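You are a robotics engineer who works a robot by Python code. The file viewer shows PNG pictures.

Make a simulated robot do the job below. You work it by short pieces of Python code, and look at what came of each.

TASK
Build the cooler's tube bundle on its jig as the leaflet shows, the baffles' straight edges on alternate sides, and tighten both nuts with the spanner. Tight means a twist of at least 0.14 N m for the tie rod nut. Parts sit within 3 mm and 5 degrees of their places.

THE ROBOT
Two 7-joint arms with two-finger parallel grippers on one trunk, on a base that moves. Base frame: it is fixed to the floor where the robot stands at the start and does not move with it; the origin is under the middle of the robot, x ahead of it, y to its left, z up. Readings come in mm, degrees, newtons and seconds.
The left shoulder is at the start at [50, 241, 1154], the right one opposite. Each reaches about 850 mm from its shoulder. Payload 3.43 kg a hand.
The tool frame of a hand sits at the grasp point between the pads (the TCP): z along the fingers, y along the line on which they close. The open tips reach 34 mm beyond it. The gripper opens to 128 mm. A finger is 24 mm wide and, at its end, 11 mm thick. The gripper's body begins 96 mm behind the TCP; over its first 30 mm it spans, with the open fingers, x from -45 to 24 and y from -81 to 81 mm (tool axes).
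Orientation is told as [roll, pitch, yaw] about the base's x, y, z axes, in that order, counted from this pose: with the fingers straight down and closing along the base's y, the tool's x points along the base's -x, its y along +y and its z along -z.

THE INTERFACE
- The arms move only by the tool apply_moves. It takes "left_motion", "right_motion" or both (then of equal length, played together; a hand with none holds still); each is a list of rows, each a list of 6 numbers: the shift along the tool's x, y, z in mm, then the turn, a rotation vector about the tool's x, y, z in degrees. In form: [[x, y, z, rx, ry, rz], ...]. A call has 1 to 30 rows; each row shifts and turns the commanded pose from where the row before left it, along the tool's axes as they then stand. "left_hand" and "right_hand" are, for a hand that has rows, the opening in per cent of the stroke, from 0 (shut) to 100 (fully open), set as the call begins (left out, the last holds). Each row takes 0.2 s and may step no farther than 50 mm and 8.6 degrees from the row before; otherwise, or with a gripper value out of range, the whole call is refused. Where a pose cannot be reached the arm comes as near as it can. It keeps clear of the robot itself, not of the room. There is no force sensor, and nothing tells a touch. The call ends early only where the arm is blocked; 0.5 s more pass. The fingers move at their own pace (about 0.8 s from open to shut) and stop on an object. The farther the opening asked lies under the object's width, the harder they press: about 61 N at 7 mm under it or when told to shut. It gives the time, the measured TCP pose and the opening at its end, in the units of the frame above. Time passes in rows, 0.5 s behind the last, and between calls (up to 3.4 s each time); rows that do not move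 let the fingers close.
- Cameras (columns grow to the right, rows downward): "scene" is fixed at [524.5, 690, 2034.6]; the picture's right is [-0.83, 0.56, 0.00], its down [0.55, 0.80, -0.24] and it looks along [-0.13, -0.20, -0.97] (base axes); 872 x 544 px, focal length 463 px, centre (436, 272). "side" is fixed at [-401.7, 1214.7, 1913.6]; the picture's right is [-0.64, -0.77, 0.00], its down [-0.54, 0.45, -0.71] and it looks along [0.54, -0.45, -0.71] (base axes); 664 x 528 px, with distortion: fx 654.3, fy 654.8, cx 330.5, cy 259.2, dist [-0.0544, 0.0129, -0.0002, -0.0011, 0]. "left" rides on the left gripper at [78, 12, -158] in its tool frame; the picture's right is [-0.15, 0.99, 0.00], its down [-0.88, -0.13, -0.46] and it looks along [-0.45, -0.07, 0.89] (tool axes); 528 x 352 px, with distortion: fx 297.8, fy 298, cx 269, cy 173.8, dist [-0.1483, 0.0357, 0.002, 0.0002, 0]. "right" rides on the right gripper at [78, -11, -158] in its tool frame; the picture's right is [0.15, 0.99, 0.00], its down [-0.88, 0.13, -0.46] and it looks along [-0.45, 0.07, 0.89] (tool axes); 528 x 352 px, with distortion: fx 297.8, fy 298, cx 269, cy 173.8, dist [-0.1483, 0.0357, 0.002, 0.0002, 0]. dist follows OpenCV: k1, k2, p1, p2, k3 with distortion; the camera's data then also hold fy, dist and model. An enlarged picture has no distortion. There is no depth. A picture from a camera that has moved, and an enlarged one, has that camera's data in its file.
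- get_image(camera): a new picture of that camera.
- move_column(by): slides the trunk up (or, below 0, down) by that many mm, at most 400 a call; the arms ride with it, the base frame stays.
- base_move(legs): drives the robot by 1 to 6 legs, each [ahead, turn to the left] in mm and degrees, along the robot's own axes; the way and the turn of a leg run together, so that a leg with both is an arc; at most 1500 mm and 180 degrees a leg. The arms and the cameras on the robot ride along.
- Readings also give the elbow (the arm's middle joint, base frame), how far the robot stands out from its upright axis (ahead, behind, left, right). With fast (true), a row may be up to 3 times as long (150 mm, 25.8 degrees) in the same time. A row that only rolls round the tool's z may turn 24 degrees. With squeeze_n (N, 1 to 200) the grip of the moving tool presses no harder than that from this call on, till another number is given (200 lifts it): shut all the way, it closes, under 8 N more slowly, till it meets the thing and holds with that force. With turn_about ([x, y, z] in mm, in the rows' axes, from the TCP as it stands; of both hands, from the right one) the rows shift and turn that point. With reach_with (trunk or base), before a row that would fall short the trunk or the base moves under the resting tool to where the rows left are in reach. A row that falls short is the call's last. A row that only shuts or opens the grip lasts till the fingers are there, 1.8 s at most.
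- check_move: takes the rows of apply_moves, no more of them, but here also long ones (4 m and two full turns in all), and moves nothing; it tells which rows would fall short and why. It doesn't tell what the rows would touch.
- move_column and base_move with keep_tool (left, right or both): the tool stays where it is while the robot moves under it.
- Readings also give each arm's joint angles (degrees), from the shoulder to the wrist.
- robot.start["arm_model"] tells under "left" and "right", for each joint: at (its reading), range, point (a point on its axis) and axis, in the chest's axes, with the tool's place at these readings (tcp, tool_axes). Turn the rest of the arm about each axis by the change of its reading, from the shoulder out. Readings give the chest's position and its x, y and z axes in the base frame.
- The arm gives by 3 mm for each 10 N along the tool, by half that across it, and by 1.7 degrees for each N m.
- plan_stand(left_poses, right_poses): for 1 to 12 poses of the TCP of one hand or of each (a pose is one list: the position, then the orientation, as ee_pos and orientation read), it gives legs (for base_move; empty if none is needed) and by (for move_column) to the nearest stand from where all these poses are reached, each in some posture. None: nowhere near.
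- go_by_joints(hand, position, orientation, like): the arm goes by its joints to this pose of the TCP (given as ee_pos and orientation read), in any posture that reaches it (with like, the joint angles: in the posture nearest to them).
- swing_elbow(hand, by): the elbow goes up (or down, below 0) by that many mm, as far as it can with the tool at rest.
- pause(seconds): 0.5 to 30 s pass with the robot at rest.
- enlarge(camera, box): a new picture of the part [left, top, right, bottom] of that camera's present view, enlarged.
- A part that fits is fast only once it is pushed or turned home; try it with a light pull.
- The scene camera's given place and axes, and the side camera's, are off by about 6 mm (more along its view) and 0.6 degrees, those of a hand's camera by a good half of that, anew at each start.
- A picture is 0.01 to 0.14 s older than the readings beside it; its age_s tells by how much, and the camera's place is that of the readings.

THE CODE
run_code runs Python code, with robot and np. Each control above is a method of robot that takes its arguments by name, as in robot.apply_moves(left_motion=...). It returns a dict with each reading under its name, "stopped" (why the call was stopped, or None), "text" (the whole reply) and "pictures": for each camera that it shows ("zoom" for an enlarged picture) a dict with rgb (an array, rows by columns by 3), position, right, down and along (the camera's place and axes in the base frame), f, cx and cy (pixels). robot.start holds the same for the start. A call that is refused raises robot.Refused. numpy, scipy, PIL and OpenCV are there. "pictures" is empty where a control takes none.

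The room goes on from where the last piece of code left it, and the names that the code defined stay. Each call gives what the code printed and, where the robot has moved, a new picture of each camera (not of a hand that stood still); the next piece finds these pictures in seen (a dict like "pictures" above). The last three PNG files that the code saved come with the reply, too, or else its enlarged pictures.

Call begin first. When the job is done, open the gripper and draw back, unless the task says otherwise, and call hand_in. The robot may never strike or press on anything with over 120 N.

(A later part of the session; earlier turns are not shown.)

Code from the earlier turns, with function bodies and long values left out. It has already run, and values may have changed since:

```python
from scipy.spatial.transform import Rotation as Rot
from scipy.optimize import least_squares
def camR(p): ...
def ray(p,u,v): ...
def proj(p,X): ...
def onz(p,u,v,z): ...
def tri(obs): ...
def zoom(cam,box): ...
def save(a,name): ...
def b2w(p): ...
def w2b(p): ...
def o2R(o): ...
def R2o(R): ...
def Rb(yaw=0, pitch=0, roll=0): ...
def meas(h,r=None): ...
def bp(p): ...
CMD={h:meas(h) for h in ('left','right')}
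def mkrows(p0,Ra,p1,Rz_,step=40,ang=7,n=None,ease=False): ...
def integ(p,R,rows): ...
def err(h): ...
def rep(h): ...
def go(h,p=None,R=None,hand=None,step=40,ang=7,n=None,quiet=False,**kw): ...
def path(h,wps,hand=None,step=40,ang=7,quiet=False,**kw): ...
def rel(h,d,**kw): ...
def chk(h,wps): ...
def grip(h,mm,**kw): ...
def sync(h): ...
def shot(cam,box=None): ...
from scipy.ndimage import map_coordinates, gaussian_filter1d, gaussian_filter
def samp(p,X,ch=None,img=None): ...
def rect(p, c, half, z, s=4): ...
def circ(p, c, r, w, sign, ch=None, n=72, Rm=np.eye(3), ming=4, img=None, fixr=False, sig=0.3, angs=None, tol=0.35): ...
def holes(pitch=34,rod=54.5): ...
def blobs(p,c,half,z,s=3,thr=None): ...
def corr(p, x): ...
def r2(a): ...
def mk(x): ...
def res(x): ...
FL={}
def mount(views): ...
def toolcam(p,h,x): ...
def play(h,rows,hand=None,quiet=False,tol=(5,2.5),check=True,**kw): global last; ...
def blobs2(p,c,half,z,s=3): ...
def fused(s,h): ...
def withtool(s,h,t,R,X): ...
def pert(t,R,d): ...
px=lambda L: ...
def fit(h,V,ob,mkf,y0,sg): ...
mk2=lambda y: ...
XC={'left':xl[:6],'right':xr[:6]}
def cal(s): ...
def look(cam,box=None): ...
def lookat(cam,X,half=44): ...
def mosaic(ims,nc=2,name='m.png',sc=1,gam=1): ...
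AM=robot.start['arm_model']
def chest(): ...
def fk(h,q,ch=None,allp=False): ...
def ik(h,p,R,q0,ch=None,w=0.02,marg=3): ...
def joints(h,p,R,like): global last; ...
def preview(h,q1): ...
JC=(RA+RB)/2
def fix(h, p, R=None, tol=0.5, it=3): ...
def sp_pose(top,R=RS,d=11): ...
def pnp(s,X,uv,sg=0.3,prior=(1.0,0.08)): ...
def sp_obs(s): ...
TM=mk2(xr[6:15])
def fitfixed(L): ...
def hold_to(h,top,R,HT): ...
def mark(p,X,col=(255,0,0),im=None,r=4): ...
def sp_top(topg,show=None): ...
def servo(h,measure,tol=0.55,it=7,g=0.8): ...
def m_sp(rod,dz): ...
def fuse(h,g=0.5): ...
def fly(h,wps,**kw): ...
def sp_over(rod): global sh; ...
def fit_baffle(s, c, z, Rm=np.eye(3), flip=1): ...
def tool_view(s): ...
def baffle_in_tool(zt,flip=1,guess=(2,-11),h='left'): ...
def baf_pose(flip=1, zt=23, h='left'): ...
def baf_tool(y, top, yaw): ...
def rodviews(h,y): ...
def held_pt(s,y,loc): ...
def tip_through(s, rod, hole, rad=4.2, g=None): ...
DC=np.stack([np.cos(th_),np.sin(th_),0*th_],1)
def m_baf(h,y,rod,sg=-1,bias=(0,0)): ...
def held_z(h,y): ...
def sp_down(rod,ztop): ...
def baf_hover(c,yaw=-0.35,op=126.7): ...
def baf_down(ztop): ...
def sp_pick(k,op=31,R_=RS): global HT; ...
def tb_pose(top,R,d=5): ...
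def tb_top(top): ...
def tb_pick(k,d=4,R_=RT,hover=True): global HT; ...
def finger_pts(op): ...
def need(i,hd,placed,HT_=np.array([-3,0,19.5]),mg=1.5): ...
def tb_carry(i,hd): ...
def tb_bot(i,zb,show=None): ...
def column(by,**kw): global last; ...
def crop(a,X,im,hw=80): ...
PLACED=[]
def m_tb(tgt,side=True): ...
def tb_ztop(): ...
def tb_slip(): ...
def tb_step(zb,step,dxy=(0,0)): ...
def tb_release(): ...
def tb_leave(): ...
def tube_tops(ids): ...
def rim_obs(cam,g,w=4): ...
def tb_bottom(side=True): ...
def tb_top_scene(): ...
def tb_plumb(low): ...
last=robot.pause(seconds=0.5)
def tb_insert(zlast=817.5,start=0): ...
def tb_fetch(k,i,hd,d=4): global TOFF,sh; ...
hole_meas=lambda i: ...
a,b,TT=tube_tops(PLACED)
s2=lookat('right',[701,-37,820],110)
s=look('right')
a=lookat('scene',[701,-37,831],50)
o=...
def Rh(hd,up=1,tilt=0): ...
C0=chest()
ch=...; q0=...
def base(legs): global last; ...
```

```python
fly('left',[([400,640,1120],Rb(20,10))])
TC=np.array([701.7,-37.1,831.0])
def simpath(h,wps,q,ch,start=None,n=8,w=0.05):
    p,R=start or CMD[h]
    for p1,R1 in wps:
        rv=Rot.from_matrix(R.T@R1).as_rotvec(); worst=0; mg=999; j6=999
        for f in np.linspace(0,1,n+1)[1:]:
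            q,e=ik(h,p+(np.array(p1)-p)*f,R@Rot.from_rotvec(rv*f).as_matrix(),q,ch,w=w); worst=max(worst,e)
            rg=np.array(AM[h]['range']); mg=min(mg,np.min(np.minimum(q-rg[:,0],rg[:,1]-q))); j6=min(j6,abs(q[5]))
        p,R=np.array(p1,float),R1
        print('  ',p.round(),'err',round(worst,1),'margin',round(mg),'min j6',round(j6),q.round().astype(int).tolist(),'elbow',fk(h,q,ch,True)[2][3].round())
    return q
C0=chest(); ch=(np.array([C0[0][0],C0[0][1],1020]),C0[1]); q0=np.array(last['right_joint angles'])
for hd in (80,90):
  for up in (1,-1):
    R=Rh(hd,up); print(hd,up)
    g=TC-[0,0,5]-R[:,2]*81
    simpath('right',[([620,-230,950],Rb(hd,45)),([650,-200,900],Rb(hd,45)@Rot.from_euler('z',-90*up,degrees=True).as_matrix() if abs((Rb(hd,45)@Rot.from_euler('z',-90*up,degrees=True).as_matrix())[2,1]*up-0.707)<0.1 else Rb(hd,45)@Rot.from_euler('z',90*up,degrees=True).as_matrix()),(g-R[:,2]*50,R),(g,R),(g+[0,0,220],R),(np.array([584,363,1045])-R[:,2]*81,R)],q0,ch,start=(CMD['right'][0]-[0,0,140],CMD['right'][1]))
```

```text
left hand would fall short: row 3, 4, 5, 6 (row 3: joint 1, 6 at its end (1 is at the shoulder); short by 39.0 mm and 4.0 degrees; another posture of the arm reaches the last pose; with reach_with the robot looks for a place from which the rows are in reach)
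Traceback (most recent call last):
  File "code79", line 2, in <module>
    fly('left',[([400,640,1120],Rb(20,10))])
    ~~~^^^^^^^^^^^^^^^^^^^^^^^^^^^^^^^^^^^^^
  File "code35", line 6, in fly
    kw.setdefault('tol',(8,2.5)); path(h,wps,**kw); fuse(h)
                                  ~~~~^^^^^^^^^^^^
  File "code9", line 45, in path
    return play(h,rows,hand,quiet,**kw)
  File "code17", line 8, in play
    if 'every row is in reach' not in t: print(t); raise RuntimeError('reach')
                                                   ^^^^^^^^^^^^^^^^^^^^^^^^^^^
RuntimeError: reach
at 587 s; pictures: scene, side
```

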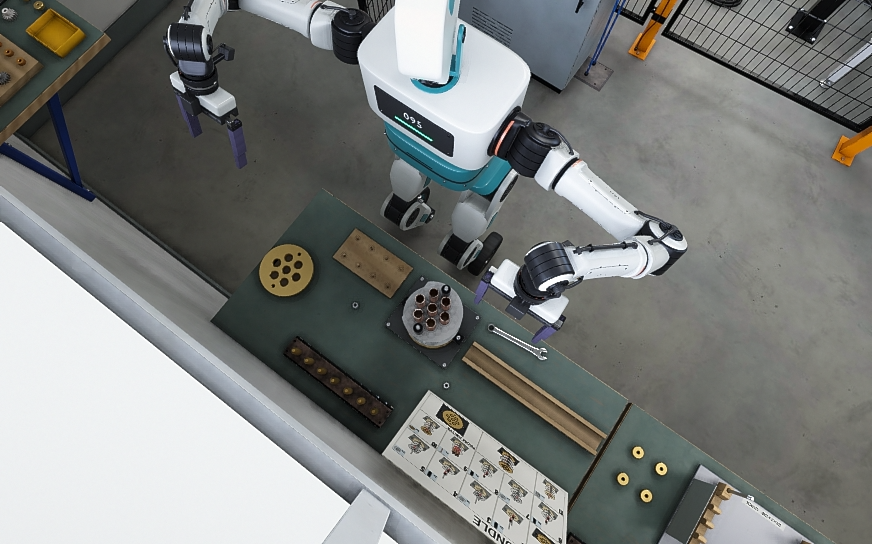

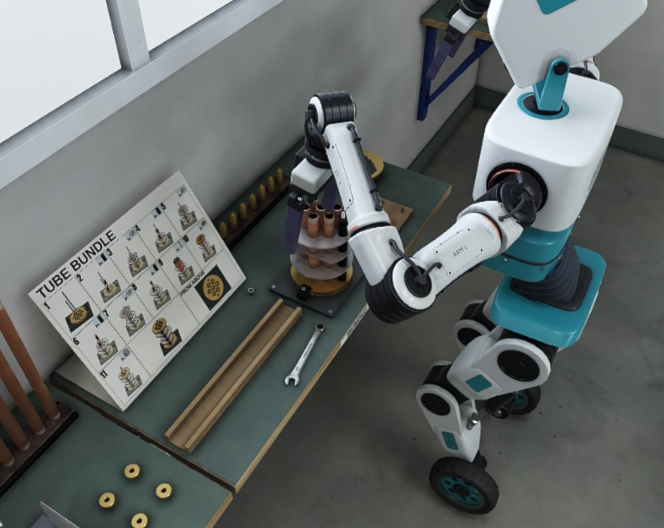

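```python
fly('left',[([520,740,1090],Rb(30,20))])
TC=np.array([701.7,-37.1,831.0])
def simpath(h,wps,q,ch,start=None,n=8,w=0.05):
    p,R=start or CMD[h]
    for p1,R1 in wps:
        rv=Rot.from_matrix(R.T@R1).as_rotvec(); worst=0; mg=999; j6=999
        for f in np.linspace(0,1,n+1)[1:]:
            q,e=ik(h,p+(np.array(p1)-p)*f,R@Rot.from_rotvec(rv*f).as_matrix(),q,ch,w=w); worst=max(worst,e)
            rg=np.array(AM[h]['range']); mg=min(mg,np.min(np.minimum(q-rg[:,0],rg[:,1]-q))); j6=min(j6,abs(q[5]))
        p,R=np.array(p1,float),R1
        print('  ',p.round(),'err',round(worst,1),'margin',round(mg),'min j6',round(j6),q.round().astype(int).tolist(),'elbow',fk(h,q,ch,True)[2][3].round())
    return q
def Rmid(hd,up,pitch=45):
    for a in (90,-90):
        R=Rb(hd,pitch)@Rot.from_euler('z',a,degrees=True).as_matrix()
        if R[2,1]*up>0: return R
C0=chest(); ch=(np.array([C0[0][0],C0[0][1],1020]),C0[1]); q0=np.array(last['right_joint angles'])
for hd in (80,90):
  for up in (1,-1):
    R=Rh(hd,up); print(hd,up)
    g=TC-[0,0,5]-R[:,2]*81
    simpath('right',[([620,-230,950],Rb(hd,45)),([650,-200,900],Rmid(hd,up)),(g-R[:,2]*50,R),(g,R),(g+[0,0,220],R),(np.array([584,363,1045])-R[:,2]*81,R)],q0,ch,start=(CMD['right'][0]-[0,0,140],CMD['right'][1]))
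```

```text
left cmd [ 520.  740. 1090.] err [ 0.1 -1.5  1.2] [ 0.1 -0.3 -0.2] open 128.2 q [115, 97, -83, 94, 80, -103, 24] chest z 1160.1 
80 1
   [ 620. -230.  950.] err 0.0 margin 20 min j6 82 [91, 75, -73, 84, 130, -90, -64] elbow [ 305. -419. 1027.]
   [ 650. -200.  900.] err 0.0 margin 27 min j6 80 [92, 71, -84, 84, 131, -80, 22] elbow [ 327. -411. 1026.]
   [ 679. -166.  826.] err 0.0 margin 3 min j6 73 [45, 55, -51, 61, 161, -82, -12] elbow [ 346. -372.  895.]
   [ 688. -117.  826.] err 0.0 margin 3 min j6 74 [44, 53, -52, 67, 160, -74, -11] elbow [ 353. -364.  887.]
   [ 688. -117. 1046.] err 0.0 margin 4 min j6 69 [66, 61, -49, 79, 158, -69, 18] elbow [ 360. -389.  965.]
   [ 570.  283. 1045.] err 0.1 margin 7 min j6 1 [101, 26, -97, 114, 142, 8, 46] elbow [ 488. -246. 1074.]
80 -1
   [ 620. -230.  950.] err 0.0 margin 20 min j6 82 [91, 75, -73, 84, 130, -90, -64] elbow [ 305. -419. 1027.]
   [ 650. -200.  900.] err 0.0 margin 17 min j6 83 [80, 69, -68, 84, 126, -83, -155] elbow [ 330. -409. 1005.]
   [ 679. -166.  826.] err 0.7 margin 3 min j6 77 [34, 21, 24, 61, 97, -110, -169] elbow [ 382. -244.  793.]
   [ 688. -117.  826.] err 0.0 margin 3 min j6 106 [33, 16, 21, 67, 95, -106, -167] elbow [ 381. -216.  780.]
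   [ 688. -117. 1046.] err 0.0 margin 9 min j6 105 [52, 19, 19, 79, 99, -105, -135] elbow [ 447. -232.  855.]
   [ 570.  283. 1045.] err 0.0 margin 5 min j6 74 [34, -18, -23, 114, 55, -74, -113] elbow [388. -22. 790.]
90 1
   [ 620. -230.  950.] err 0.0 margin 17 min j6 84 [90, 69, -72, 76, 131, -98, -73] elbow [ 333. -408. 1027.]
   [ 650. -200.  900.] err 0.0 margin 18 min j6 88 [92, 65, -85, 75, 133, -88, 12] elbow [ 354. -398. 1028.]
   [ 702. -168.  826.] err 0.1 margin 3 min j6 87 [62, 41, -66, 29, 161, -104, -16] elbow [ 428. -313.  912.]
   [ 702. -118.  826.] err 0.0 margin 3 min j6 92 [58, 43, -64, 45, 161, -92, -14] elbow [ 412. -325.  902.]
   [ 702. -118. 1046.] err 0.0 margin 3 min j6 86 [76, 51, -58, 61, 161, -86, 14] elbow [ 408. -357.  981.]
   [ 584.  282. 1045.] err 0.0 margin 3 min j6 16 [85, 25, -80, 102, 145, -16, 34] elbow [ 495. -238. 1000.]
90 -1
   [ 620. -230.  950.] err 0.0 margin 17 min j6 84 [90, 69, -72, 76, 131, -98, -73] elbow [ 333. -408. 1027.]
   [ 650. -200.  900.] err 0.0 margin 8 min j6 93 [79, 63, -65, 75, 125, -93, -164] elbow [ 359. -395.  999.]
   [ 702. -168.  826.] err 28.8 margin 3 min j6 92 [42, 25, 13, 51, 101, -112, -169] elbow [ 406. -262.  825.]
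   [ 702. -118.  826.] err 27.1 margin 3 min j6 112 [41, 18, 16, 54, 95, -112, -169] elbow [ 414. -228.  812.]
   [ 702. -118. 1046.] err 4.9 margin 3 min j6 111 [61, 21, 12, 61, 104, -111, -144] elbow [ 466. -243.  896.]
   [ 584.  282. 1045.] err 0.0 margin 8 min j6 75 [41, -15, -20, 102, 71, -75, -121] elbow [418. -39. 809.]
at 589 s; pictures: scene, left, side
```

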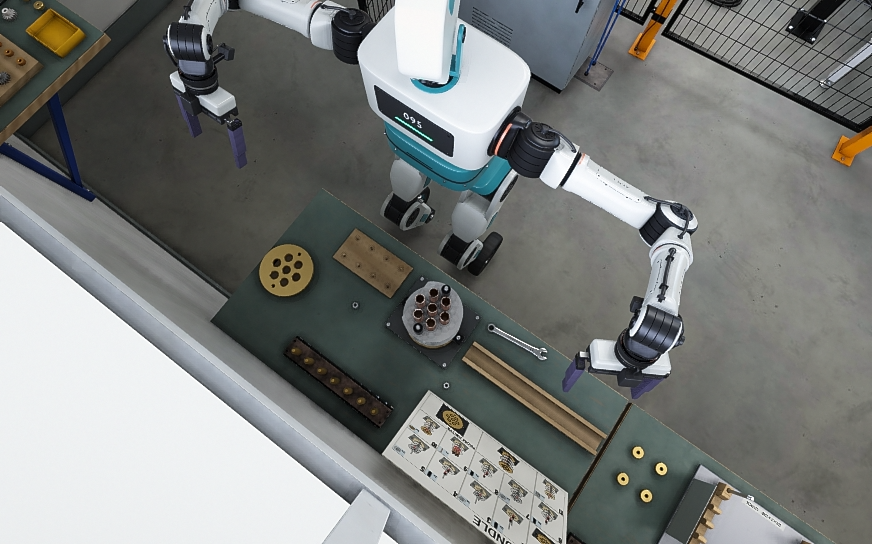

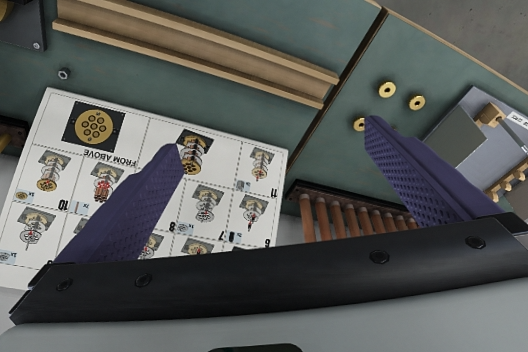

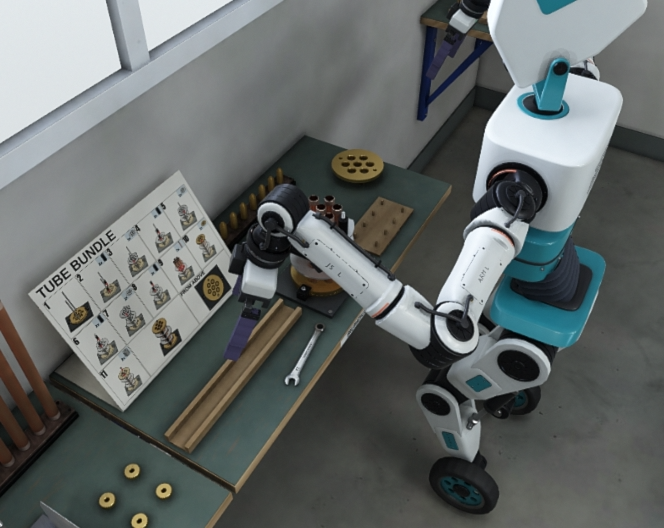

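```python
column(-130)
RP=Rh(88,-1)
ch=chest()
pa=np.array([660,-230,980])
q1,e=ik('right',pa,RP,[70,60,-65,60,-15,90,0],ch); print(q1,e); preview('right',q1)
g=TC-[0,0,5]-RP[:,2]*81
simpath('right',[(g-RP[:,2]*45+[0,0,60],RP),(g-RP[:,2]*45,RP),(g,RP),(g+[0,0,220],RP),(np.array([584,363,1045])-RP[:,2]*81,RP)],q1,ch,start=(pa,RP))
```

```text
left cmd [520.9 739.9 961.9] err [0. 0. 0.] [ 0.  -0.2 -0.1] open 128.2 q [120, 97, -88, 94, 79, -104, 24] chest z 1031.0 
right cmd [ 563.  -250.4  969.5] err [0. 0. 0.] [ 0.  -0.2  0.2] open 127.6 q [104, 79, -72, 119, 95, -101, 40] chest z 1031.0 
[-202.0, 199.0]
[ 69.7   61.43 -64.22  52.93 -12.23  99.07   0.37] 0.0031529657669534085
[ 563. -250.  970.] [ 0.3  0.  -0.9] elbow [ 279. -425. 1056.] wrist [ 483. -250. 1192.]
[ 717. -262. 1039.] [ 0.8  0.1 -0.6] elbow [ 296. -421. 1051.] wrist [ 530. -284. 1181.]
[ 805. -295. 1133.] [ 1.   0.1 -0.1] elbow [ 312. -416. 1043.] wrist [ 572. -319. 1159.]
[ 825. -301. 1200.] [0.9 0.2 0.3] elbow [ 327. -410. 1032.] wrist [ 607. -356. 1127.]
[ 800. -268. 1194.] [0.7 0.5 0.5] elbow [ 341. -404. 1018.] wrist [ 634. -394. 1085.]
[ 747. -229. 1107.] [0.4 0.9 0.3] elbow [ 352. -397. 1001.] wrist [ 649. -431. 1035.]
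[ 660. -230.  980.] [ 0.  1. -0.] elbow [ 361. -389.  982.] wrist [ 652. -466.  980.]
   [ 697. -163.  886.] err 0.0 margin 17 min j6 93 [63, 50, -67, 48, -14, 93, -10] elbow [ 397. -352.  942.]
   [ 697. -163.  826.] err 0.0 margin 17 min j6 94 [60, 44, -68, 36, -16, 98, -17] elbow [ 412. -328.  918.]
   [ 699. -118.  826.] err 0.0 margin 18 min j6 88 [58, 45, -68, 48, -15, 88, -16] elbow [ 404. -333.  914.]
   [ 699. -118. 1046.] err 0.0 margin 29 min j6 81 [77, 55, -64, 65, -15, 81, 10] elbow [ 394. -369.  997.]
   [ 581.  282. 1045.] err 0.0 margin 38 min j6 11 [87, 26, -85, 105, -27, 11, 27] elbow [ 493. -243. 1020.]
at 591 s; pictures: scene, right, left, side
```

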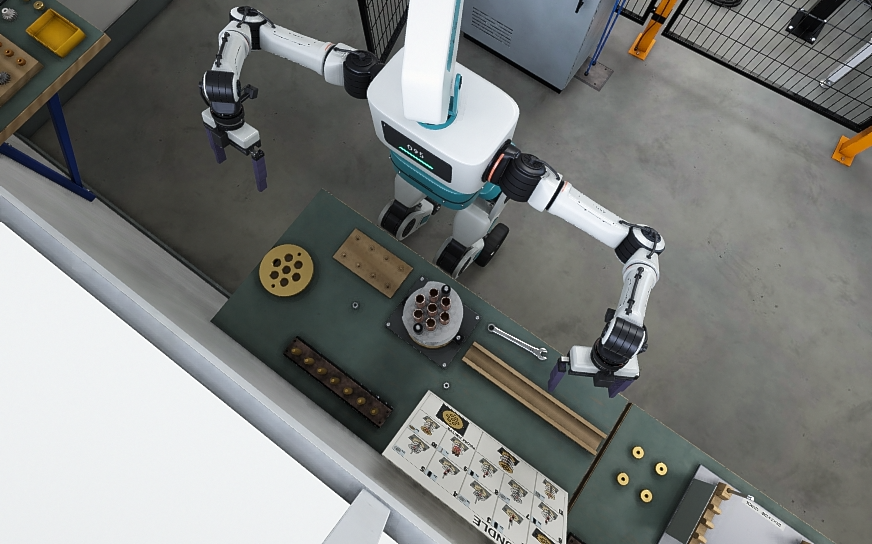

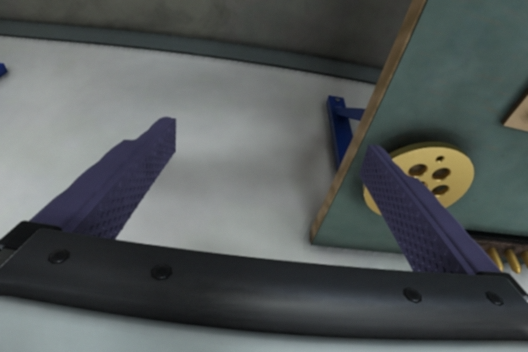

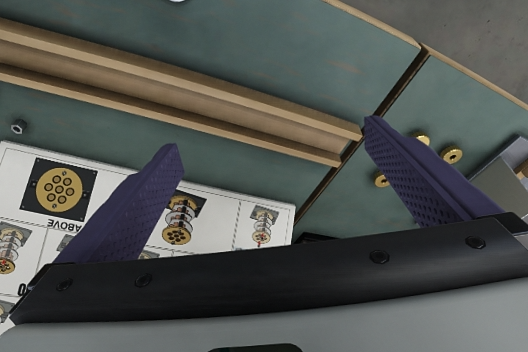

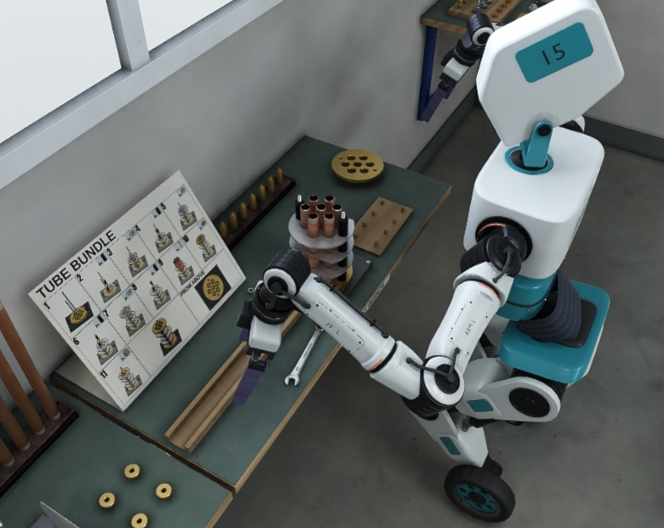

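```python
grip('right',20,quiet=True)
for qm in ([95,80,-68,118,40,-25,25],[82,78,-64,100,0,45,10]):
    qm=np.array(qm,float); preview('right',qm); t,R=fk('right',qm); 
    assert t[0]<760
    joints('right',t,R,qm)
preview('right',q1); joints('right',pa,RP,q1)
```

```text
[ 563. -250.  969.] [ 0.3  0.  -0.9] elbow [ 279. -425. 1055.] wrist [ 482. -250. 1191.]
[ 619. -248.  993.] [ 0.6  0.  -0.8] elbow [ 278. -426. 1054.] wrist [ 485. -252. 1187.]
[ 666. -246. 1030.] [ 0.8  0.  -0.6] elbow [ 278. -426. 1052.] wrist [ 487. -255. 1183.]
[ 701. -242. 1075.] [ 0.9  0.1 -0.4] elbow [ 277. -426. 1050.] wrist [ 489. -257. 1179.]
[ 720. -232. 1124.] [ 1.   0.1 -0.2] elbow [ 277. -426. 1048.] wrist [ 491. -259. 1175.]
[ 725. -216. 1172.] [1.  0.2 0. ] elbow [ 276. -427. 1046.] wrist [ 493. -261. 1171.]
[ 716. -191. 1211.] [0.9 0.3 0.2] elbow [ 275. -427. 1045.] wrist [ 495. -263. 1167.]
right cmd [ 716.  -191.5 1211.1] err [-0.6  0.8 -0.4] [0. 0. 0.] open 19.3 q [92, 80, -65, 118, 39, -25, 25] chest z 1033.1 
[ 716. -192. 1211.] [0.9 0.3 0.2] elbow [ 276. -428. 1044.] wrist [ 496. -263. 1167.]
[ 713. -182. 1232.] [0.9 0.4 0.3] elbow [ 278. -427. 1042.] wrist [ 508. -275. 1162.]
[ 705. -170. 1243.] [0.8 0.5 0.4] elbow [ 280. -427. 1040.] wrist [ 520. -287. 1156.]
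[ 693. -156. 1242.] [0.7 0.6 0.4] elbow [ 282. -426. 1038.] wrist [ 531. -300. 1149.]
[ 679. -143. 1230.] [0.6 0.7 0.4] elbow [ 284. -426. 1035.] wrist [ 541. -313. 1142.]
[ 664. -132. 1206.] [0.5 0.8 0.3] elbow [ 285. -425. 1033.] wrist [ 551. -326. 1134.]
[ 647. -125. 1172.] [0.4 0.9 0.2] elbow [ 287. -425. 1030.] wrist [ 559. -339. 1124.]
right cmd [ 647.  -125.4 1172.3] err [-0.3 -0.   0.5] [ 0.1 -0.3  0. ] open 19.3 q [91, 78, -74, 99, 3, 45, 8] chest z 1026.1 
[ 648. -125. 1172.] [0.4 0.9 0.2] elbow [ 287. -424. 1034.] wrist [ 561. -339. 1123.]
[ 660. -141. 1148.] [0.3 0.9 0.2] elbow [ 301. -420. 1028.] wrist [ 585. -361. 1109.]
[ 670. -158. 1119.] [0.3 1.  0.1] elbow [ 315. -415. 1021.] wrist [ 606. -383. 1090.]
[ 675. -175. 1087.] [0.2 1.  0.1] elbow [ 329. -409. 1013.] wrist [ 624. -405. 1067.]
[ 676. -193. 1051.] [0.2 1.  0. ] elbow [ 341. -403. 1002.] wrist [ 639. -426. 1040.]
[ 671. -211. 1014.] [0.1 1.  0. ] elbow [ 352. -396.  991.] wrist [ 648. -446. 1009.]
[ 661. -229.  975.] [0. 1. 0.] elbow [ 362. -388.  977.] wrist [ 653. -465.  975.]
right cmd [ 660. -230.  980.] err [-0.6  0.6 -0.1] [0.  0.1 0. ] open 19.3 q [70, 62, -65, 53, -12, 99, 1] chest z 1029.6
at 604 s; pictures: scene, right, side
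```

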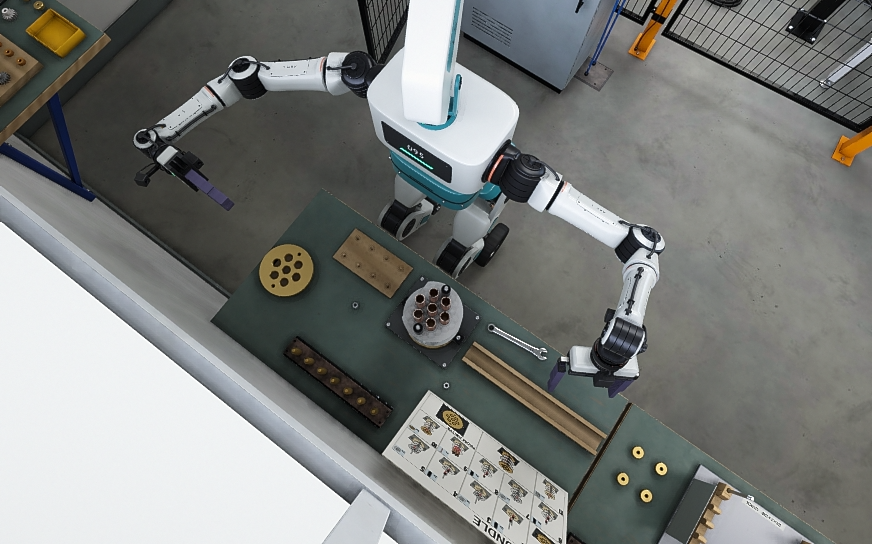

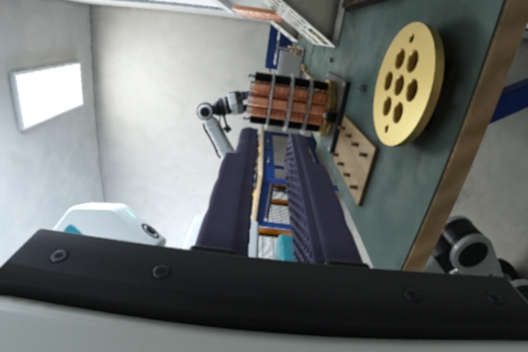

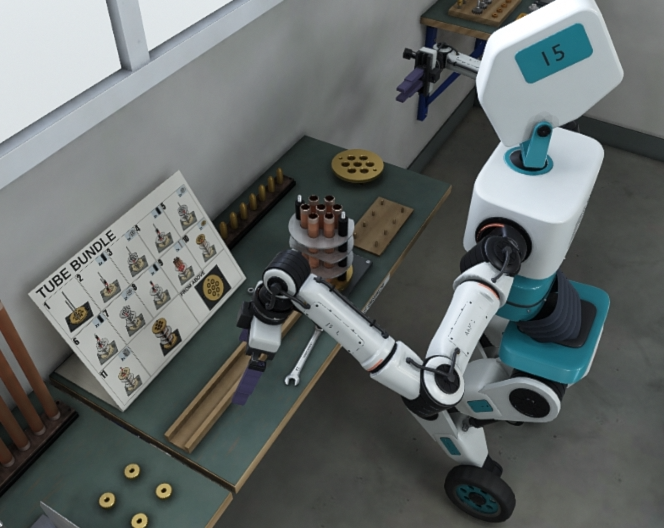

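```python
q=toolcam(FL[0][0],'left',XC['left'])
for u,v in ((1100-792,745-531),(1128-792,741-531),(1240-792,727-531),(1263-792,726-531),(1137-792,690-531),(1231-792,680-531),(1088-792,800-531),(1275-792,790-531),(1043-792,1005-531),(1317-792,985-531)):
    o,d=ray(q,(u+.5)/1.5-.5,(v+.5)/1.5-.5); print((o+d*(11.5-o[0])/d[0]).round(1),end=' ')
g=TC-[0,0,4]-RP[:,2]*81
fly('right',[(g-RP[:,2]*60+[0,0,60],RP),(g-RP[:,2]*55,RP)],step=20)
s=lookat('right',TC+[0,-65,-10],80)
X=[TC+[0,-72.2,0],TC+[0,-72.2,-10],[701.7,-124,801],[741,-76,801],[741,-76,821],[662.7,-76,801],[662.7,-76,821]]
im=mark(s,TC+72.2*DC,(0,255,0),mark(s,X),r=0); im=mark(s,TC-[0,0,10]+72.2*DC,(0,255,0),im,r=0)
mosaic([im],1,sc=2,gam=0.7)
```

```text
[ 11.5 -15.   -9. ] [11.5 -9.8 -8.9] [11.5 11.2 -9.4] [ 11.5  15.3 -10.4] [11.5 -9.5 17.8] [11.5 10.6 16. ] [ 11.5 -15.  -31. ] [ 11.5  15.3 -35.9] [ 11.5 -14.9 -80.6] [ 11.5  15.7 -82.5] right cmd [ 697. -173.  827.] err [ 0.3 -0.1 -1.8] [ 0.   0.1 -0.1] open 19.3 q [60, 43, -66, 33, -17, 101, -17] chest z 1029.6
at 607 s; pictures: scene, right, side, m.png
```

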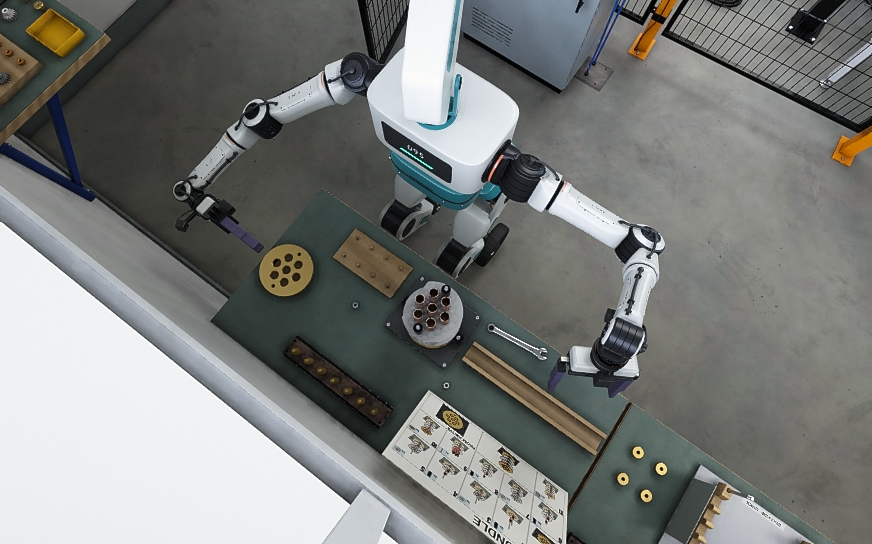

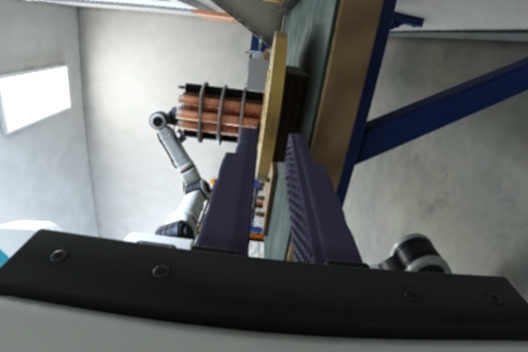

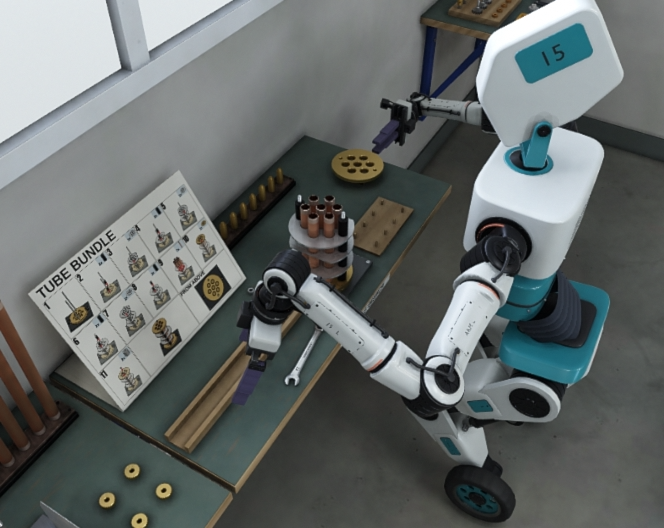

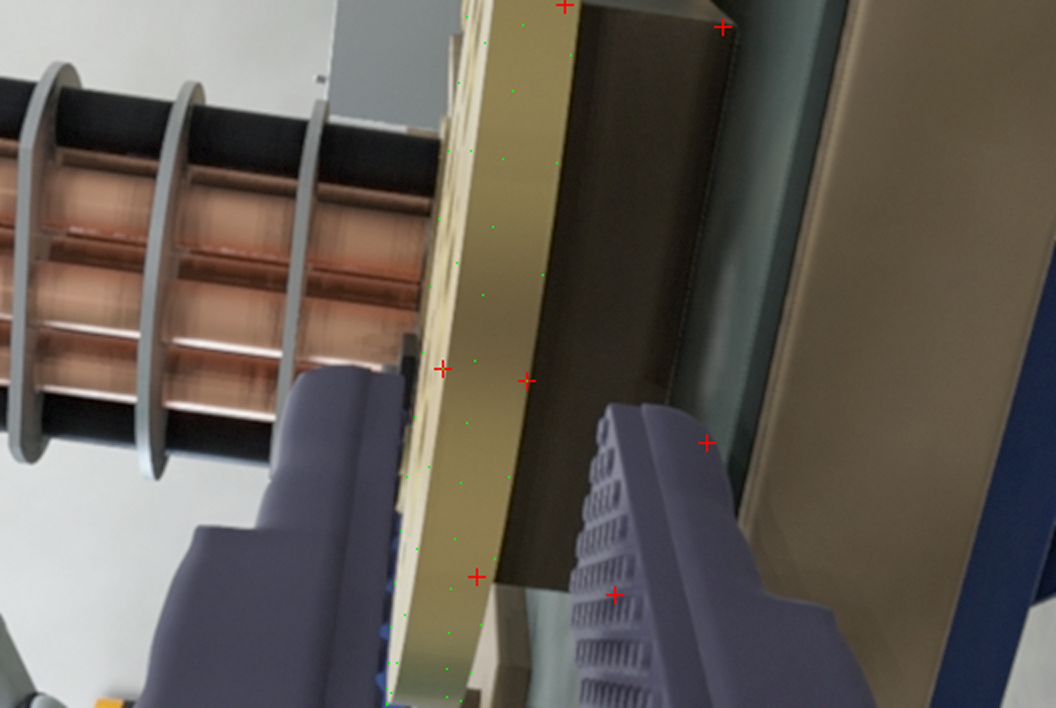

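```python
g=TC-[0,0,5.2]-RP[:,2]*82
t,R=fused(shot('right'),'right'); print(t)
go('right',CMD['right'][0]+(g-RP[:,2]*22-t),RP,step=12)
t,R=fused(shot('right'),'right'); print(t-g)
go('right',CMD['right'][0]+(g-t),RP,step=7)
t,R=fused(shot('right'),'right'); print(t-g)
s=lookat('right',TC+[0,-65,-5],80); a=lookat('scene',TC+[0,-40,0],50)
mosaic([mark(a,[t+R@[x,-9.6,34] for x in (-12,12)]),s],2,gam=0.7)
```

```text
[ 696.48 -174.05  825.21]
right cmd [ 698.7 -140.1  826.7] err [-0.1 -0.7  1.6] [-0.   0.  -0.1] open 19.3 q [58, 45, -66, 44, -16, 93, -15] chest z 1029.6 
[ -1.08 -21.85   1.99]
right cmd [ 699.8 -118.2  824.7] err [-1.9 -0.4  1.6] [-0.   0.  -0.1] open 19.3 q [57, 46, -66, 48, -17, 88, -15] chest z 1029.6 
[-1.07 -0.02  0.39]
at 610 s; pictures: scene, right, side, m.png
```

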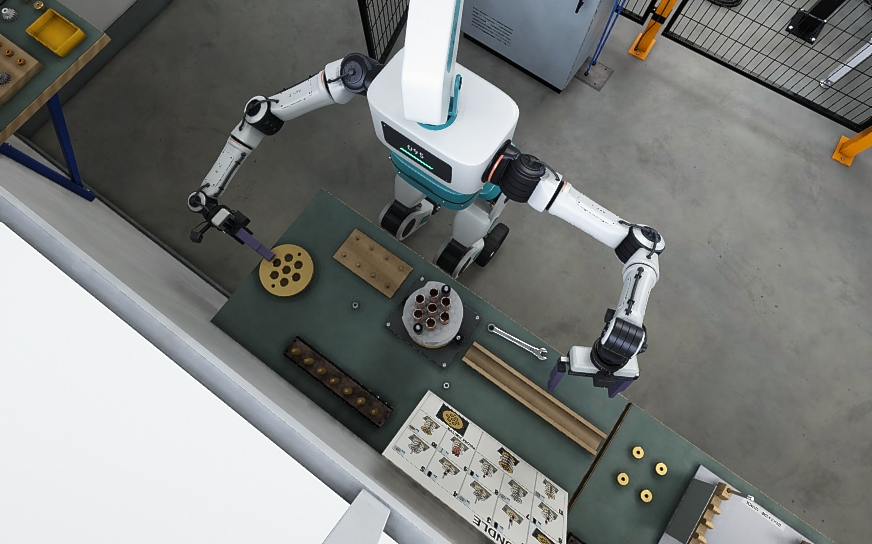

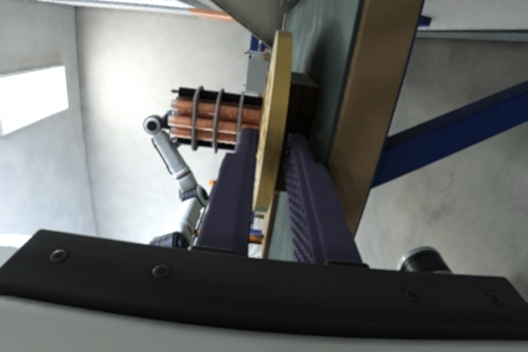

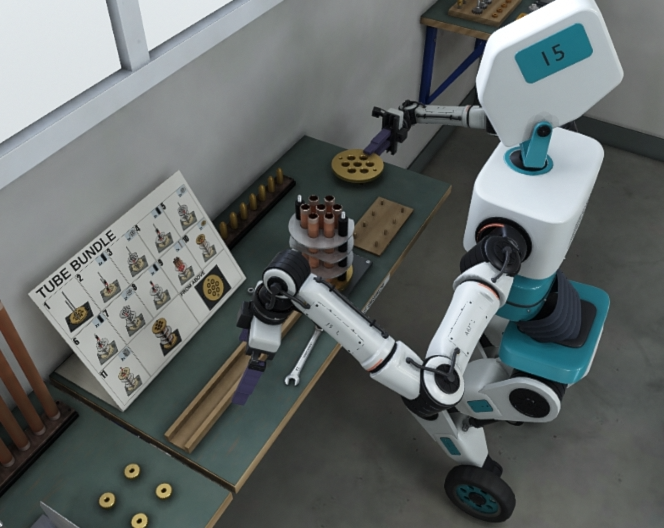

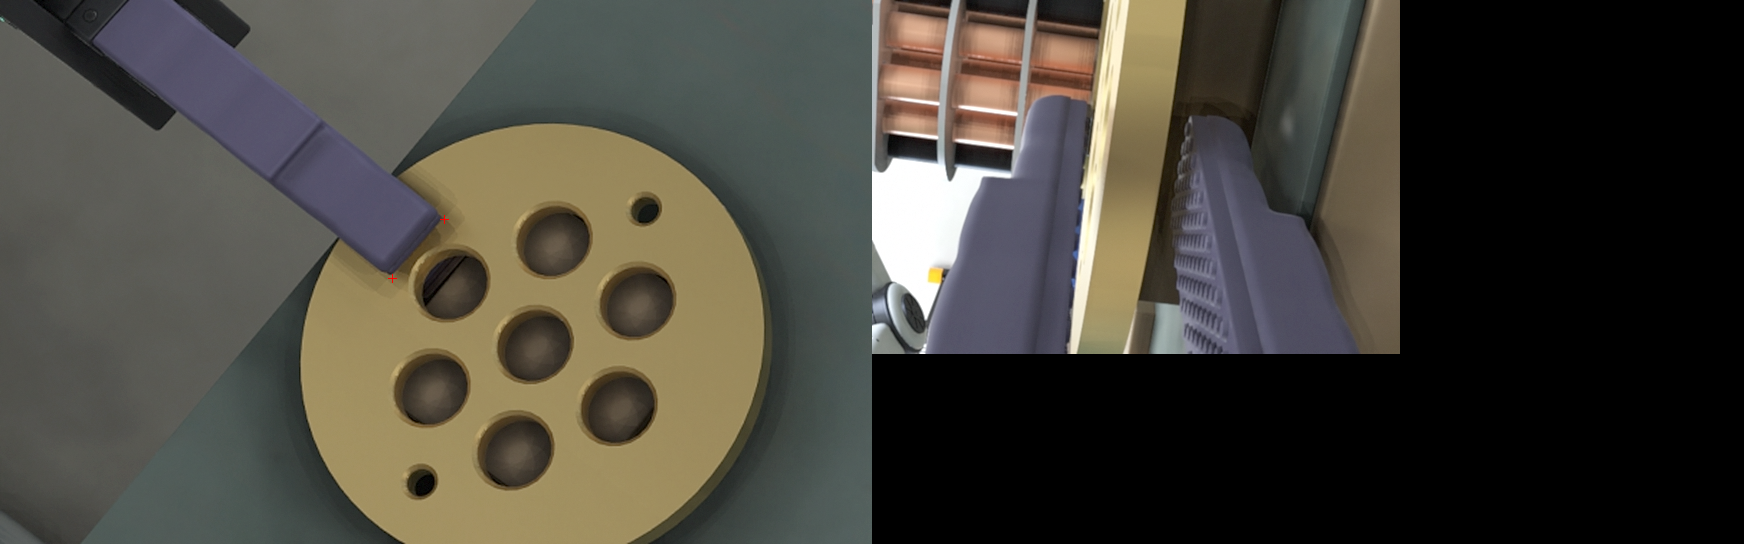

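```python
HP=np.c_[holes(33.94,53.95),np.zeros(9)]
def plate_fit(c,Rm,cams=('scene','side'),w=3,show=None,iters=2):
    V=[lookat(cam,c,50 if cam=='scene' else 55) for cam in cams]
    for it in range(iters):
        E=[]
        for s in V:
            im=s['rgb'].astype(float); ch=gaussian_filter(im[...,0]+im[...,1]-1.2*im[...,2],0.6)
            o=circ(s,c,72.15,w if it==0 else 1.2,-1,img=ch,Rm=Rm,n=180,ming=6,fixr=True,tol=1.2 if it==0 else 0.5,sig=0.25)
            E.append((s,np.zeros(3),72.15,o['pts'],1.0))
            c2=o['c']
            for j in range(9):
                r_=12.2 if j<7 else 5.3
                oh=circ(s,c2+Rm@HP[j],r_,1.6,1,img=ch,Rm=Rm,n=40,ming=4,tol=0.5,sig=0.25)
                if oh and oh['q']>0.5 and s['cam']=='scene': E.append((s,HP[j],oh['r'],oh['pts'],0.3))
        D=[(s['position'],np.array([ray(s,*p)[1] for p in proj(s,X)]),hc,r_,wt) for s,hc,r_,X,wt in E]
        def f(y):
            R=Rot.from_rotvec(np.radians(y[3:6])).as_matrix()@Rm; n=R[:,2]; out=[]
            for O,Dd,hc,r_,wt in D:
                X=(O+Dd*(((y[:3]-O)@n)/(Dd@n))[:,None]-y[:3])@R
                off=0 if wt==1 else y[6:8]
                out.append(wt*(np.linalg.norm(X[:,:2]-hc[:2]-off,axis=1)-r_))
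            return np.concatenate(out)
        S=least_squares(f,np.r_[c,0,0,0,0,0],loss='cauchy',f_scale=0.15); c=S.x[:3]; Rm=Rot.from_rotvec(np.radians(S.x[3:6])).as_matrix()@Rm
    if show is not None:
        for s in V:
            im=s['rgb'].copy()
            for e in E:
                if e[0] is s: im=mark(s,e[3],(255,0,0),im,r=0)
            show.append(im)
    print('plate',c,'rot',np.degrees(Rot.from_matrix(Rm).as_rotvec()),'holeoff',S.x[6:8],'n',[len(e[3]) for e in E if e[4]==1],len(E))
    return c,Rm
rel('right',[0.7,1.0,0],n=1)
sh=[]; c0,Rm0=plate_fit(TC,np.eye(3),show=sh)
grip('right',0,squeeze_n=200)
play('right',[[0]*6]*3)
T0=fused(shot('right'),'right')
c1,Rm1=plate_fit(c0,Rm0)
for k in range(3):
    go('right',CMD['right'][0]+[0,0,3],Rot.from_rotvec(np.radians(0.8)*np.cross(RP[:,2],[0,0,1])).as_matrix()@CMD['right'][1],n=2,tol=(9,4))
    c1,Rm1=plate_fit(c1+[0,0,2],Rm1,w=4)
mosaic(sh+[look('right')],2,gam=0.8)
```

```text
right cmd [ 700.5 -117.2  824.7] err [-0.1 -0.   0.3] [-0.1  0.1 -0.1] open 19.3 q [57, 45, -66, 48, -17, 88, -15] chest z 1029.6 
plate [702.19 -37.99 831.55] rot [ 0.03  0.09 -0.25] holeoff [-0.03  0.89] n [170, 167] 11
right cmd [ 700.5 -117.2  824.7] err [-0.7  0.3  2.2] [ 0.   0.1 -0.1] open 9.8 q [57, 45, -66, 48, -17, 88, -15] chest z 1029.6 
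right cmd [ 700.5 -117.2  824.7] err [-0.7  0.3  2.2] [ 0.   0.1 -0.1] open 9.8 q [57, 45, -66, 48, -17, 88, -15] chest z 1029.6 
plate [702.2  -37.87 831.5 ] rot [ 0.03  0.08 -0.3 ] holeoff [0.05 0.92] n [171, 168] 11
right cmd [ 700.5 -117.2  827.7] err [-0.7  0.4 -0.8] [-0.7  0.1  0. ] open 9.8 q [57, 45, -65, 48, -17, 88, -15] chest z 1029.5 
plate [702.12 -37.74 831.6 ] rot [ 0.1   0.08 -0.25] holeoff [-0.05  0.9 ] n [171, 167] 11
right cmd [ 700.5 -117.2  830.7] err [-0.9 -0.1 -3.4] [-1.6  0.2  0.3] open 9.8 q [57, 45, -65, 48, -17, 89, -15] chest z 1029.7 
plate [702.73 -37.39 831.64] rot [ 0.04  0.08 -0.02] holeoff [-0.07  0.77] n [171, 166] 11
right cmd [ 700.5 -117.2  833.7] err [-0.6 -1.2 -2.2] [-1.8  0.2  0.1] open 9.8 q [57, 45, -65, 48, -16, 89, -15] chest z 1029.8 
plate [702.07 -38.82 835.7 ] rot [ 0.41  0.14 -0.05] holeoff [-0.08  0.68] n [170, 167] 11
at 614 s; pictures: scene, right, side, m.png
```

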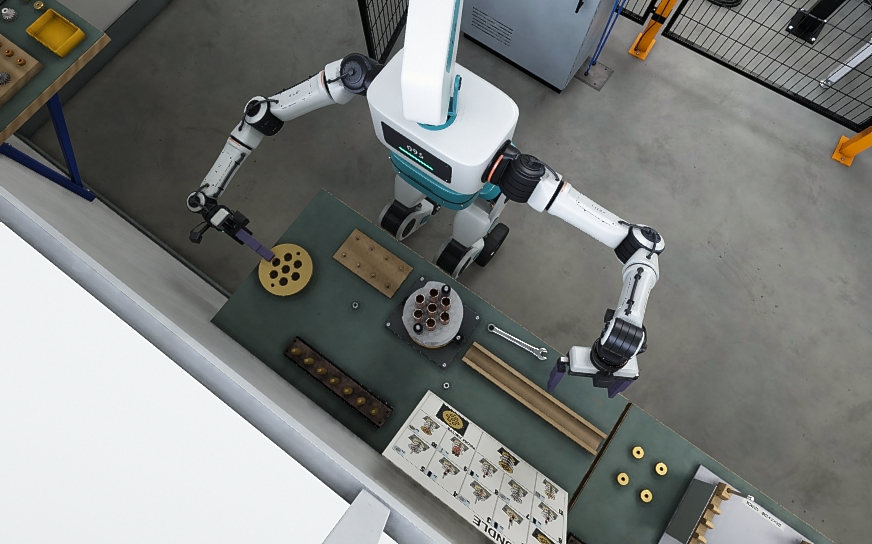

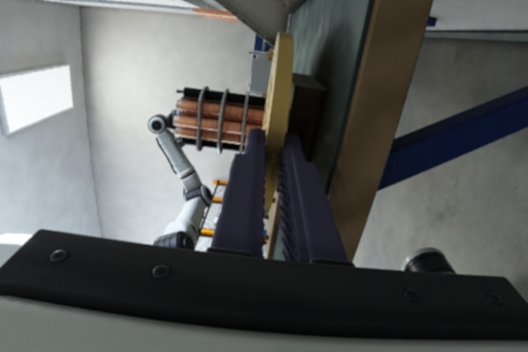

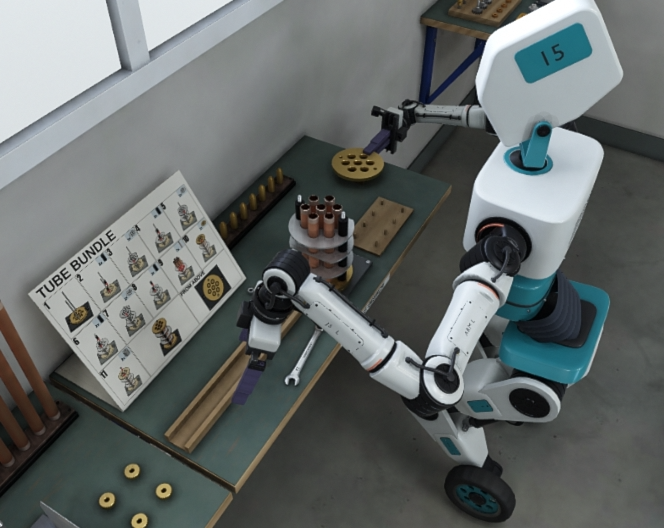

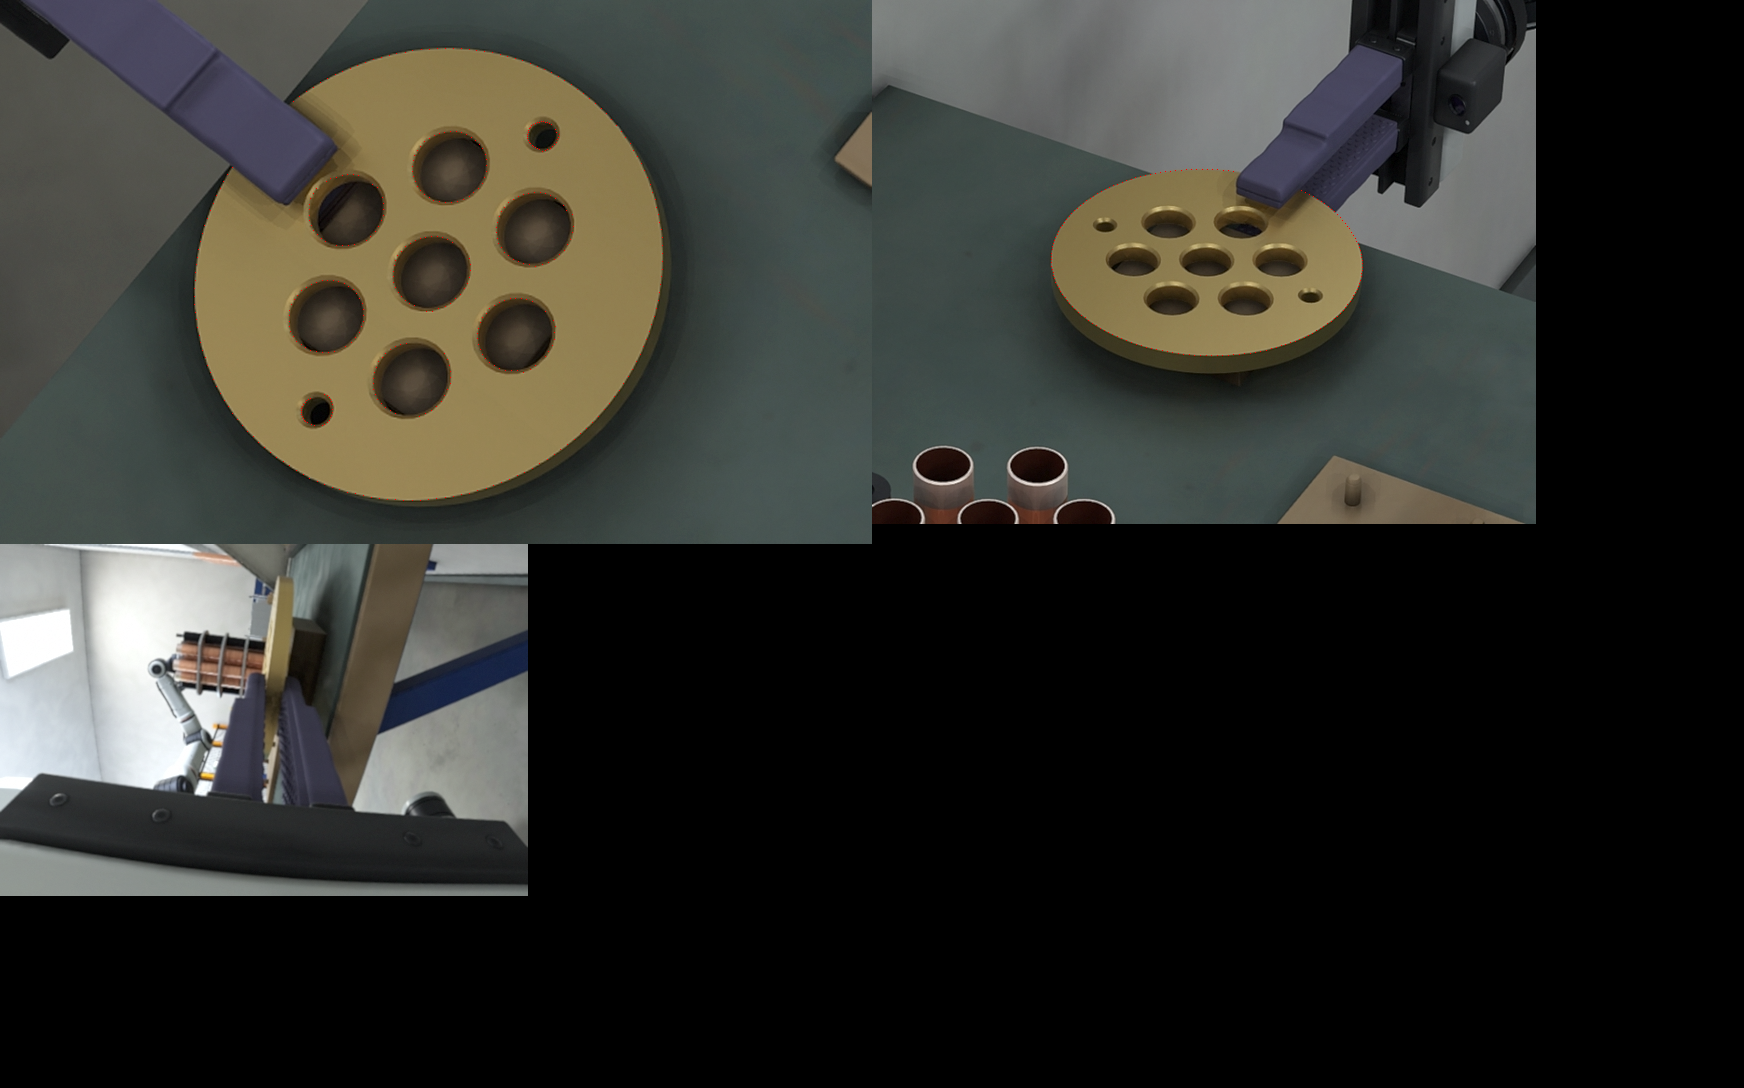

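```python
last=robot.pause(seconds=4)
c1,Rm1=plate_fit(c1,Rm1)
TOLP=(10,4)
rel('right',[0,0,30],step=8,tol=TOLP); c2,Rm2=plate_fit(c1+[0,0,30],Rm1,w=4)
def plate_goal(c,Rm,ct,Rt,g=1.0):
    Q=Rot.from_rotvec(g*Rot.from_matrix(Rt@Rm.T).as_rotvec()).as_matrix(); p,R=CMD['right']
    return c+g*(np.array(ct)-c)+Q@(p-c),Q@R
RJ=Rot.from_euler('z',-0.27,degrees=True).as_matrix()
p,R=plate_goal(c2,Rm2,[*JC[:2],1060],RJ); print(p)
path('right',[([690,-110,p[2]],R),([640,100,p[2]],R),(p,R)],step=20,tol=TOLP)
sh=[]; c3,Rm3=plate_fit(np.array([*JC[:2],1060]),RJ,w=6,show=sh,iters=3)
mosaic(sh,2,gam=0.8)
```

```text
plate [702.02 -38.81 836.02] rot [ 0.49  0.16 -0.13] holeoff [-0.04  0.73] n [170, 166] 11
right cmd [ 700.5 -117.2  863.7] err [0.5 0.3 1.6] [-0.  -0.3  0.2] open 9.8 q [58, 48, -64, 53, -15, 87, -11] chest z 1029.9 
plate [702.3  -38.92 870.89] rot [ 2.36 -0.37 -0.01] holeoff [-0.37  0.77] n [170, 129] 11
[ 582.04  284.42 1056.06]
right cmd [ 582.   284.4 1056.1] err [-0.4  1.1  1.3] [ 0.2  0.2 -0.1] open 9.8 q [89, 25, -84, 105, -31, 10, 33] chest z 1029.5 
plate [ 584.75  364.64 1062.63] rot [-0.05  0.45 -0.58] holeoff [-0.85 -0.6 ] n [123, 168] 11
at 628 s; pictures: scene, right, side, m.png
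```

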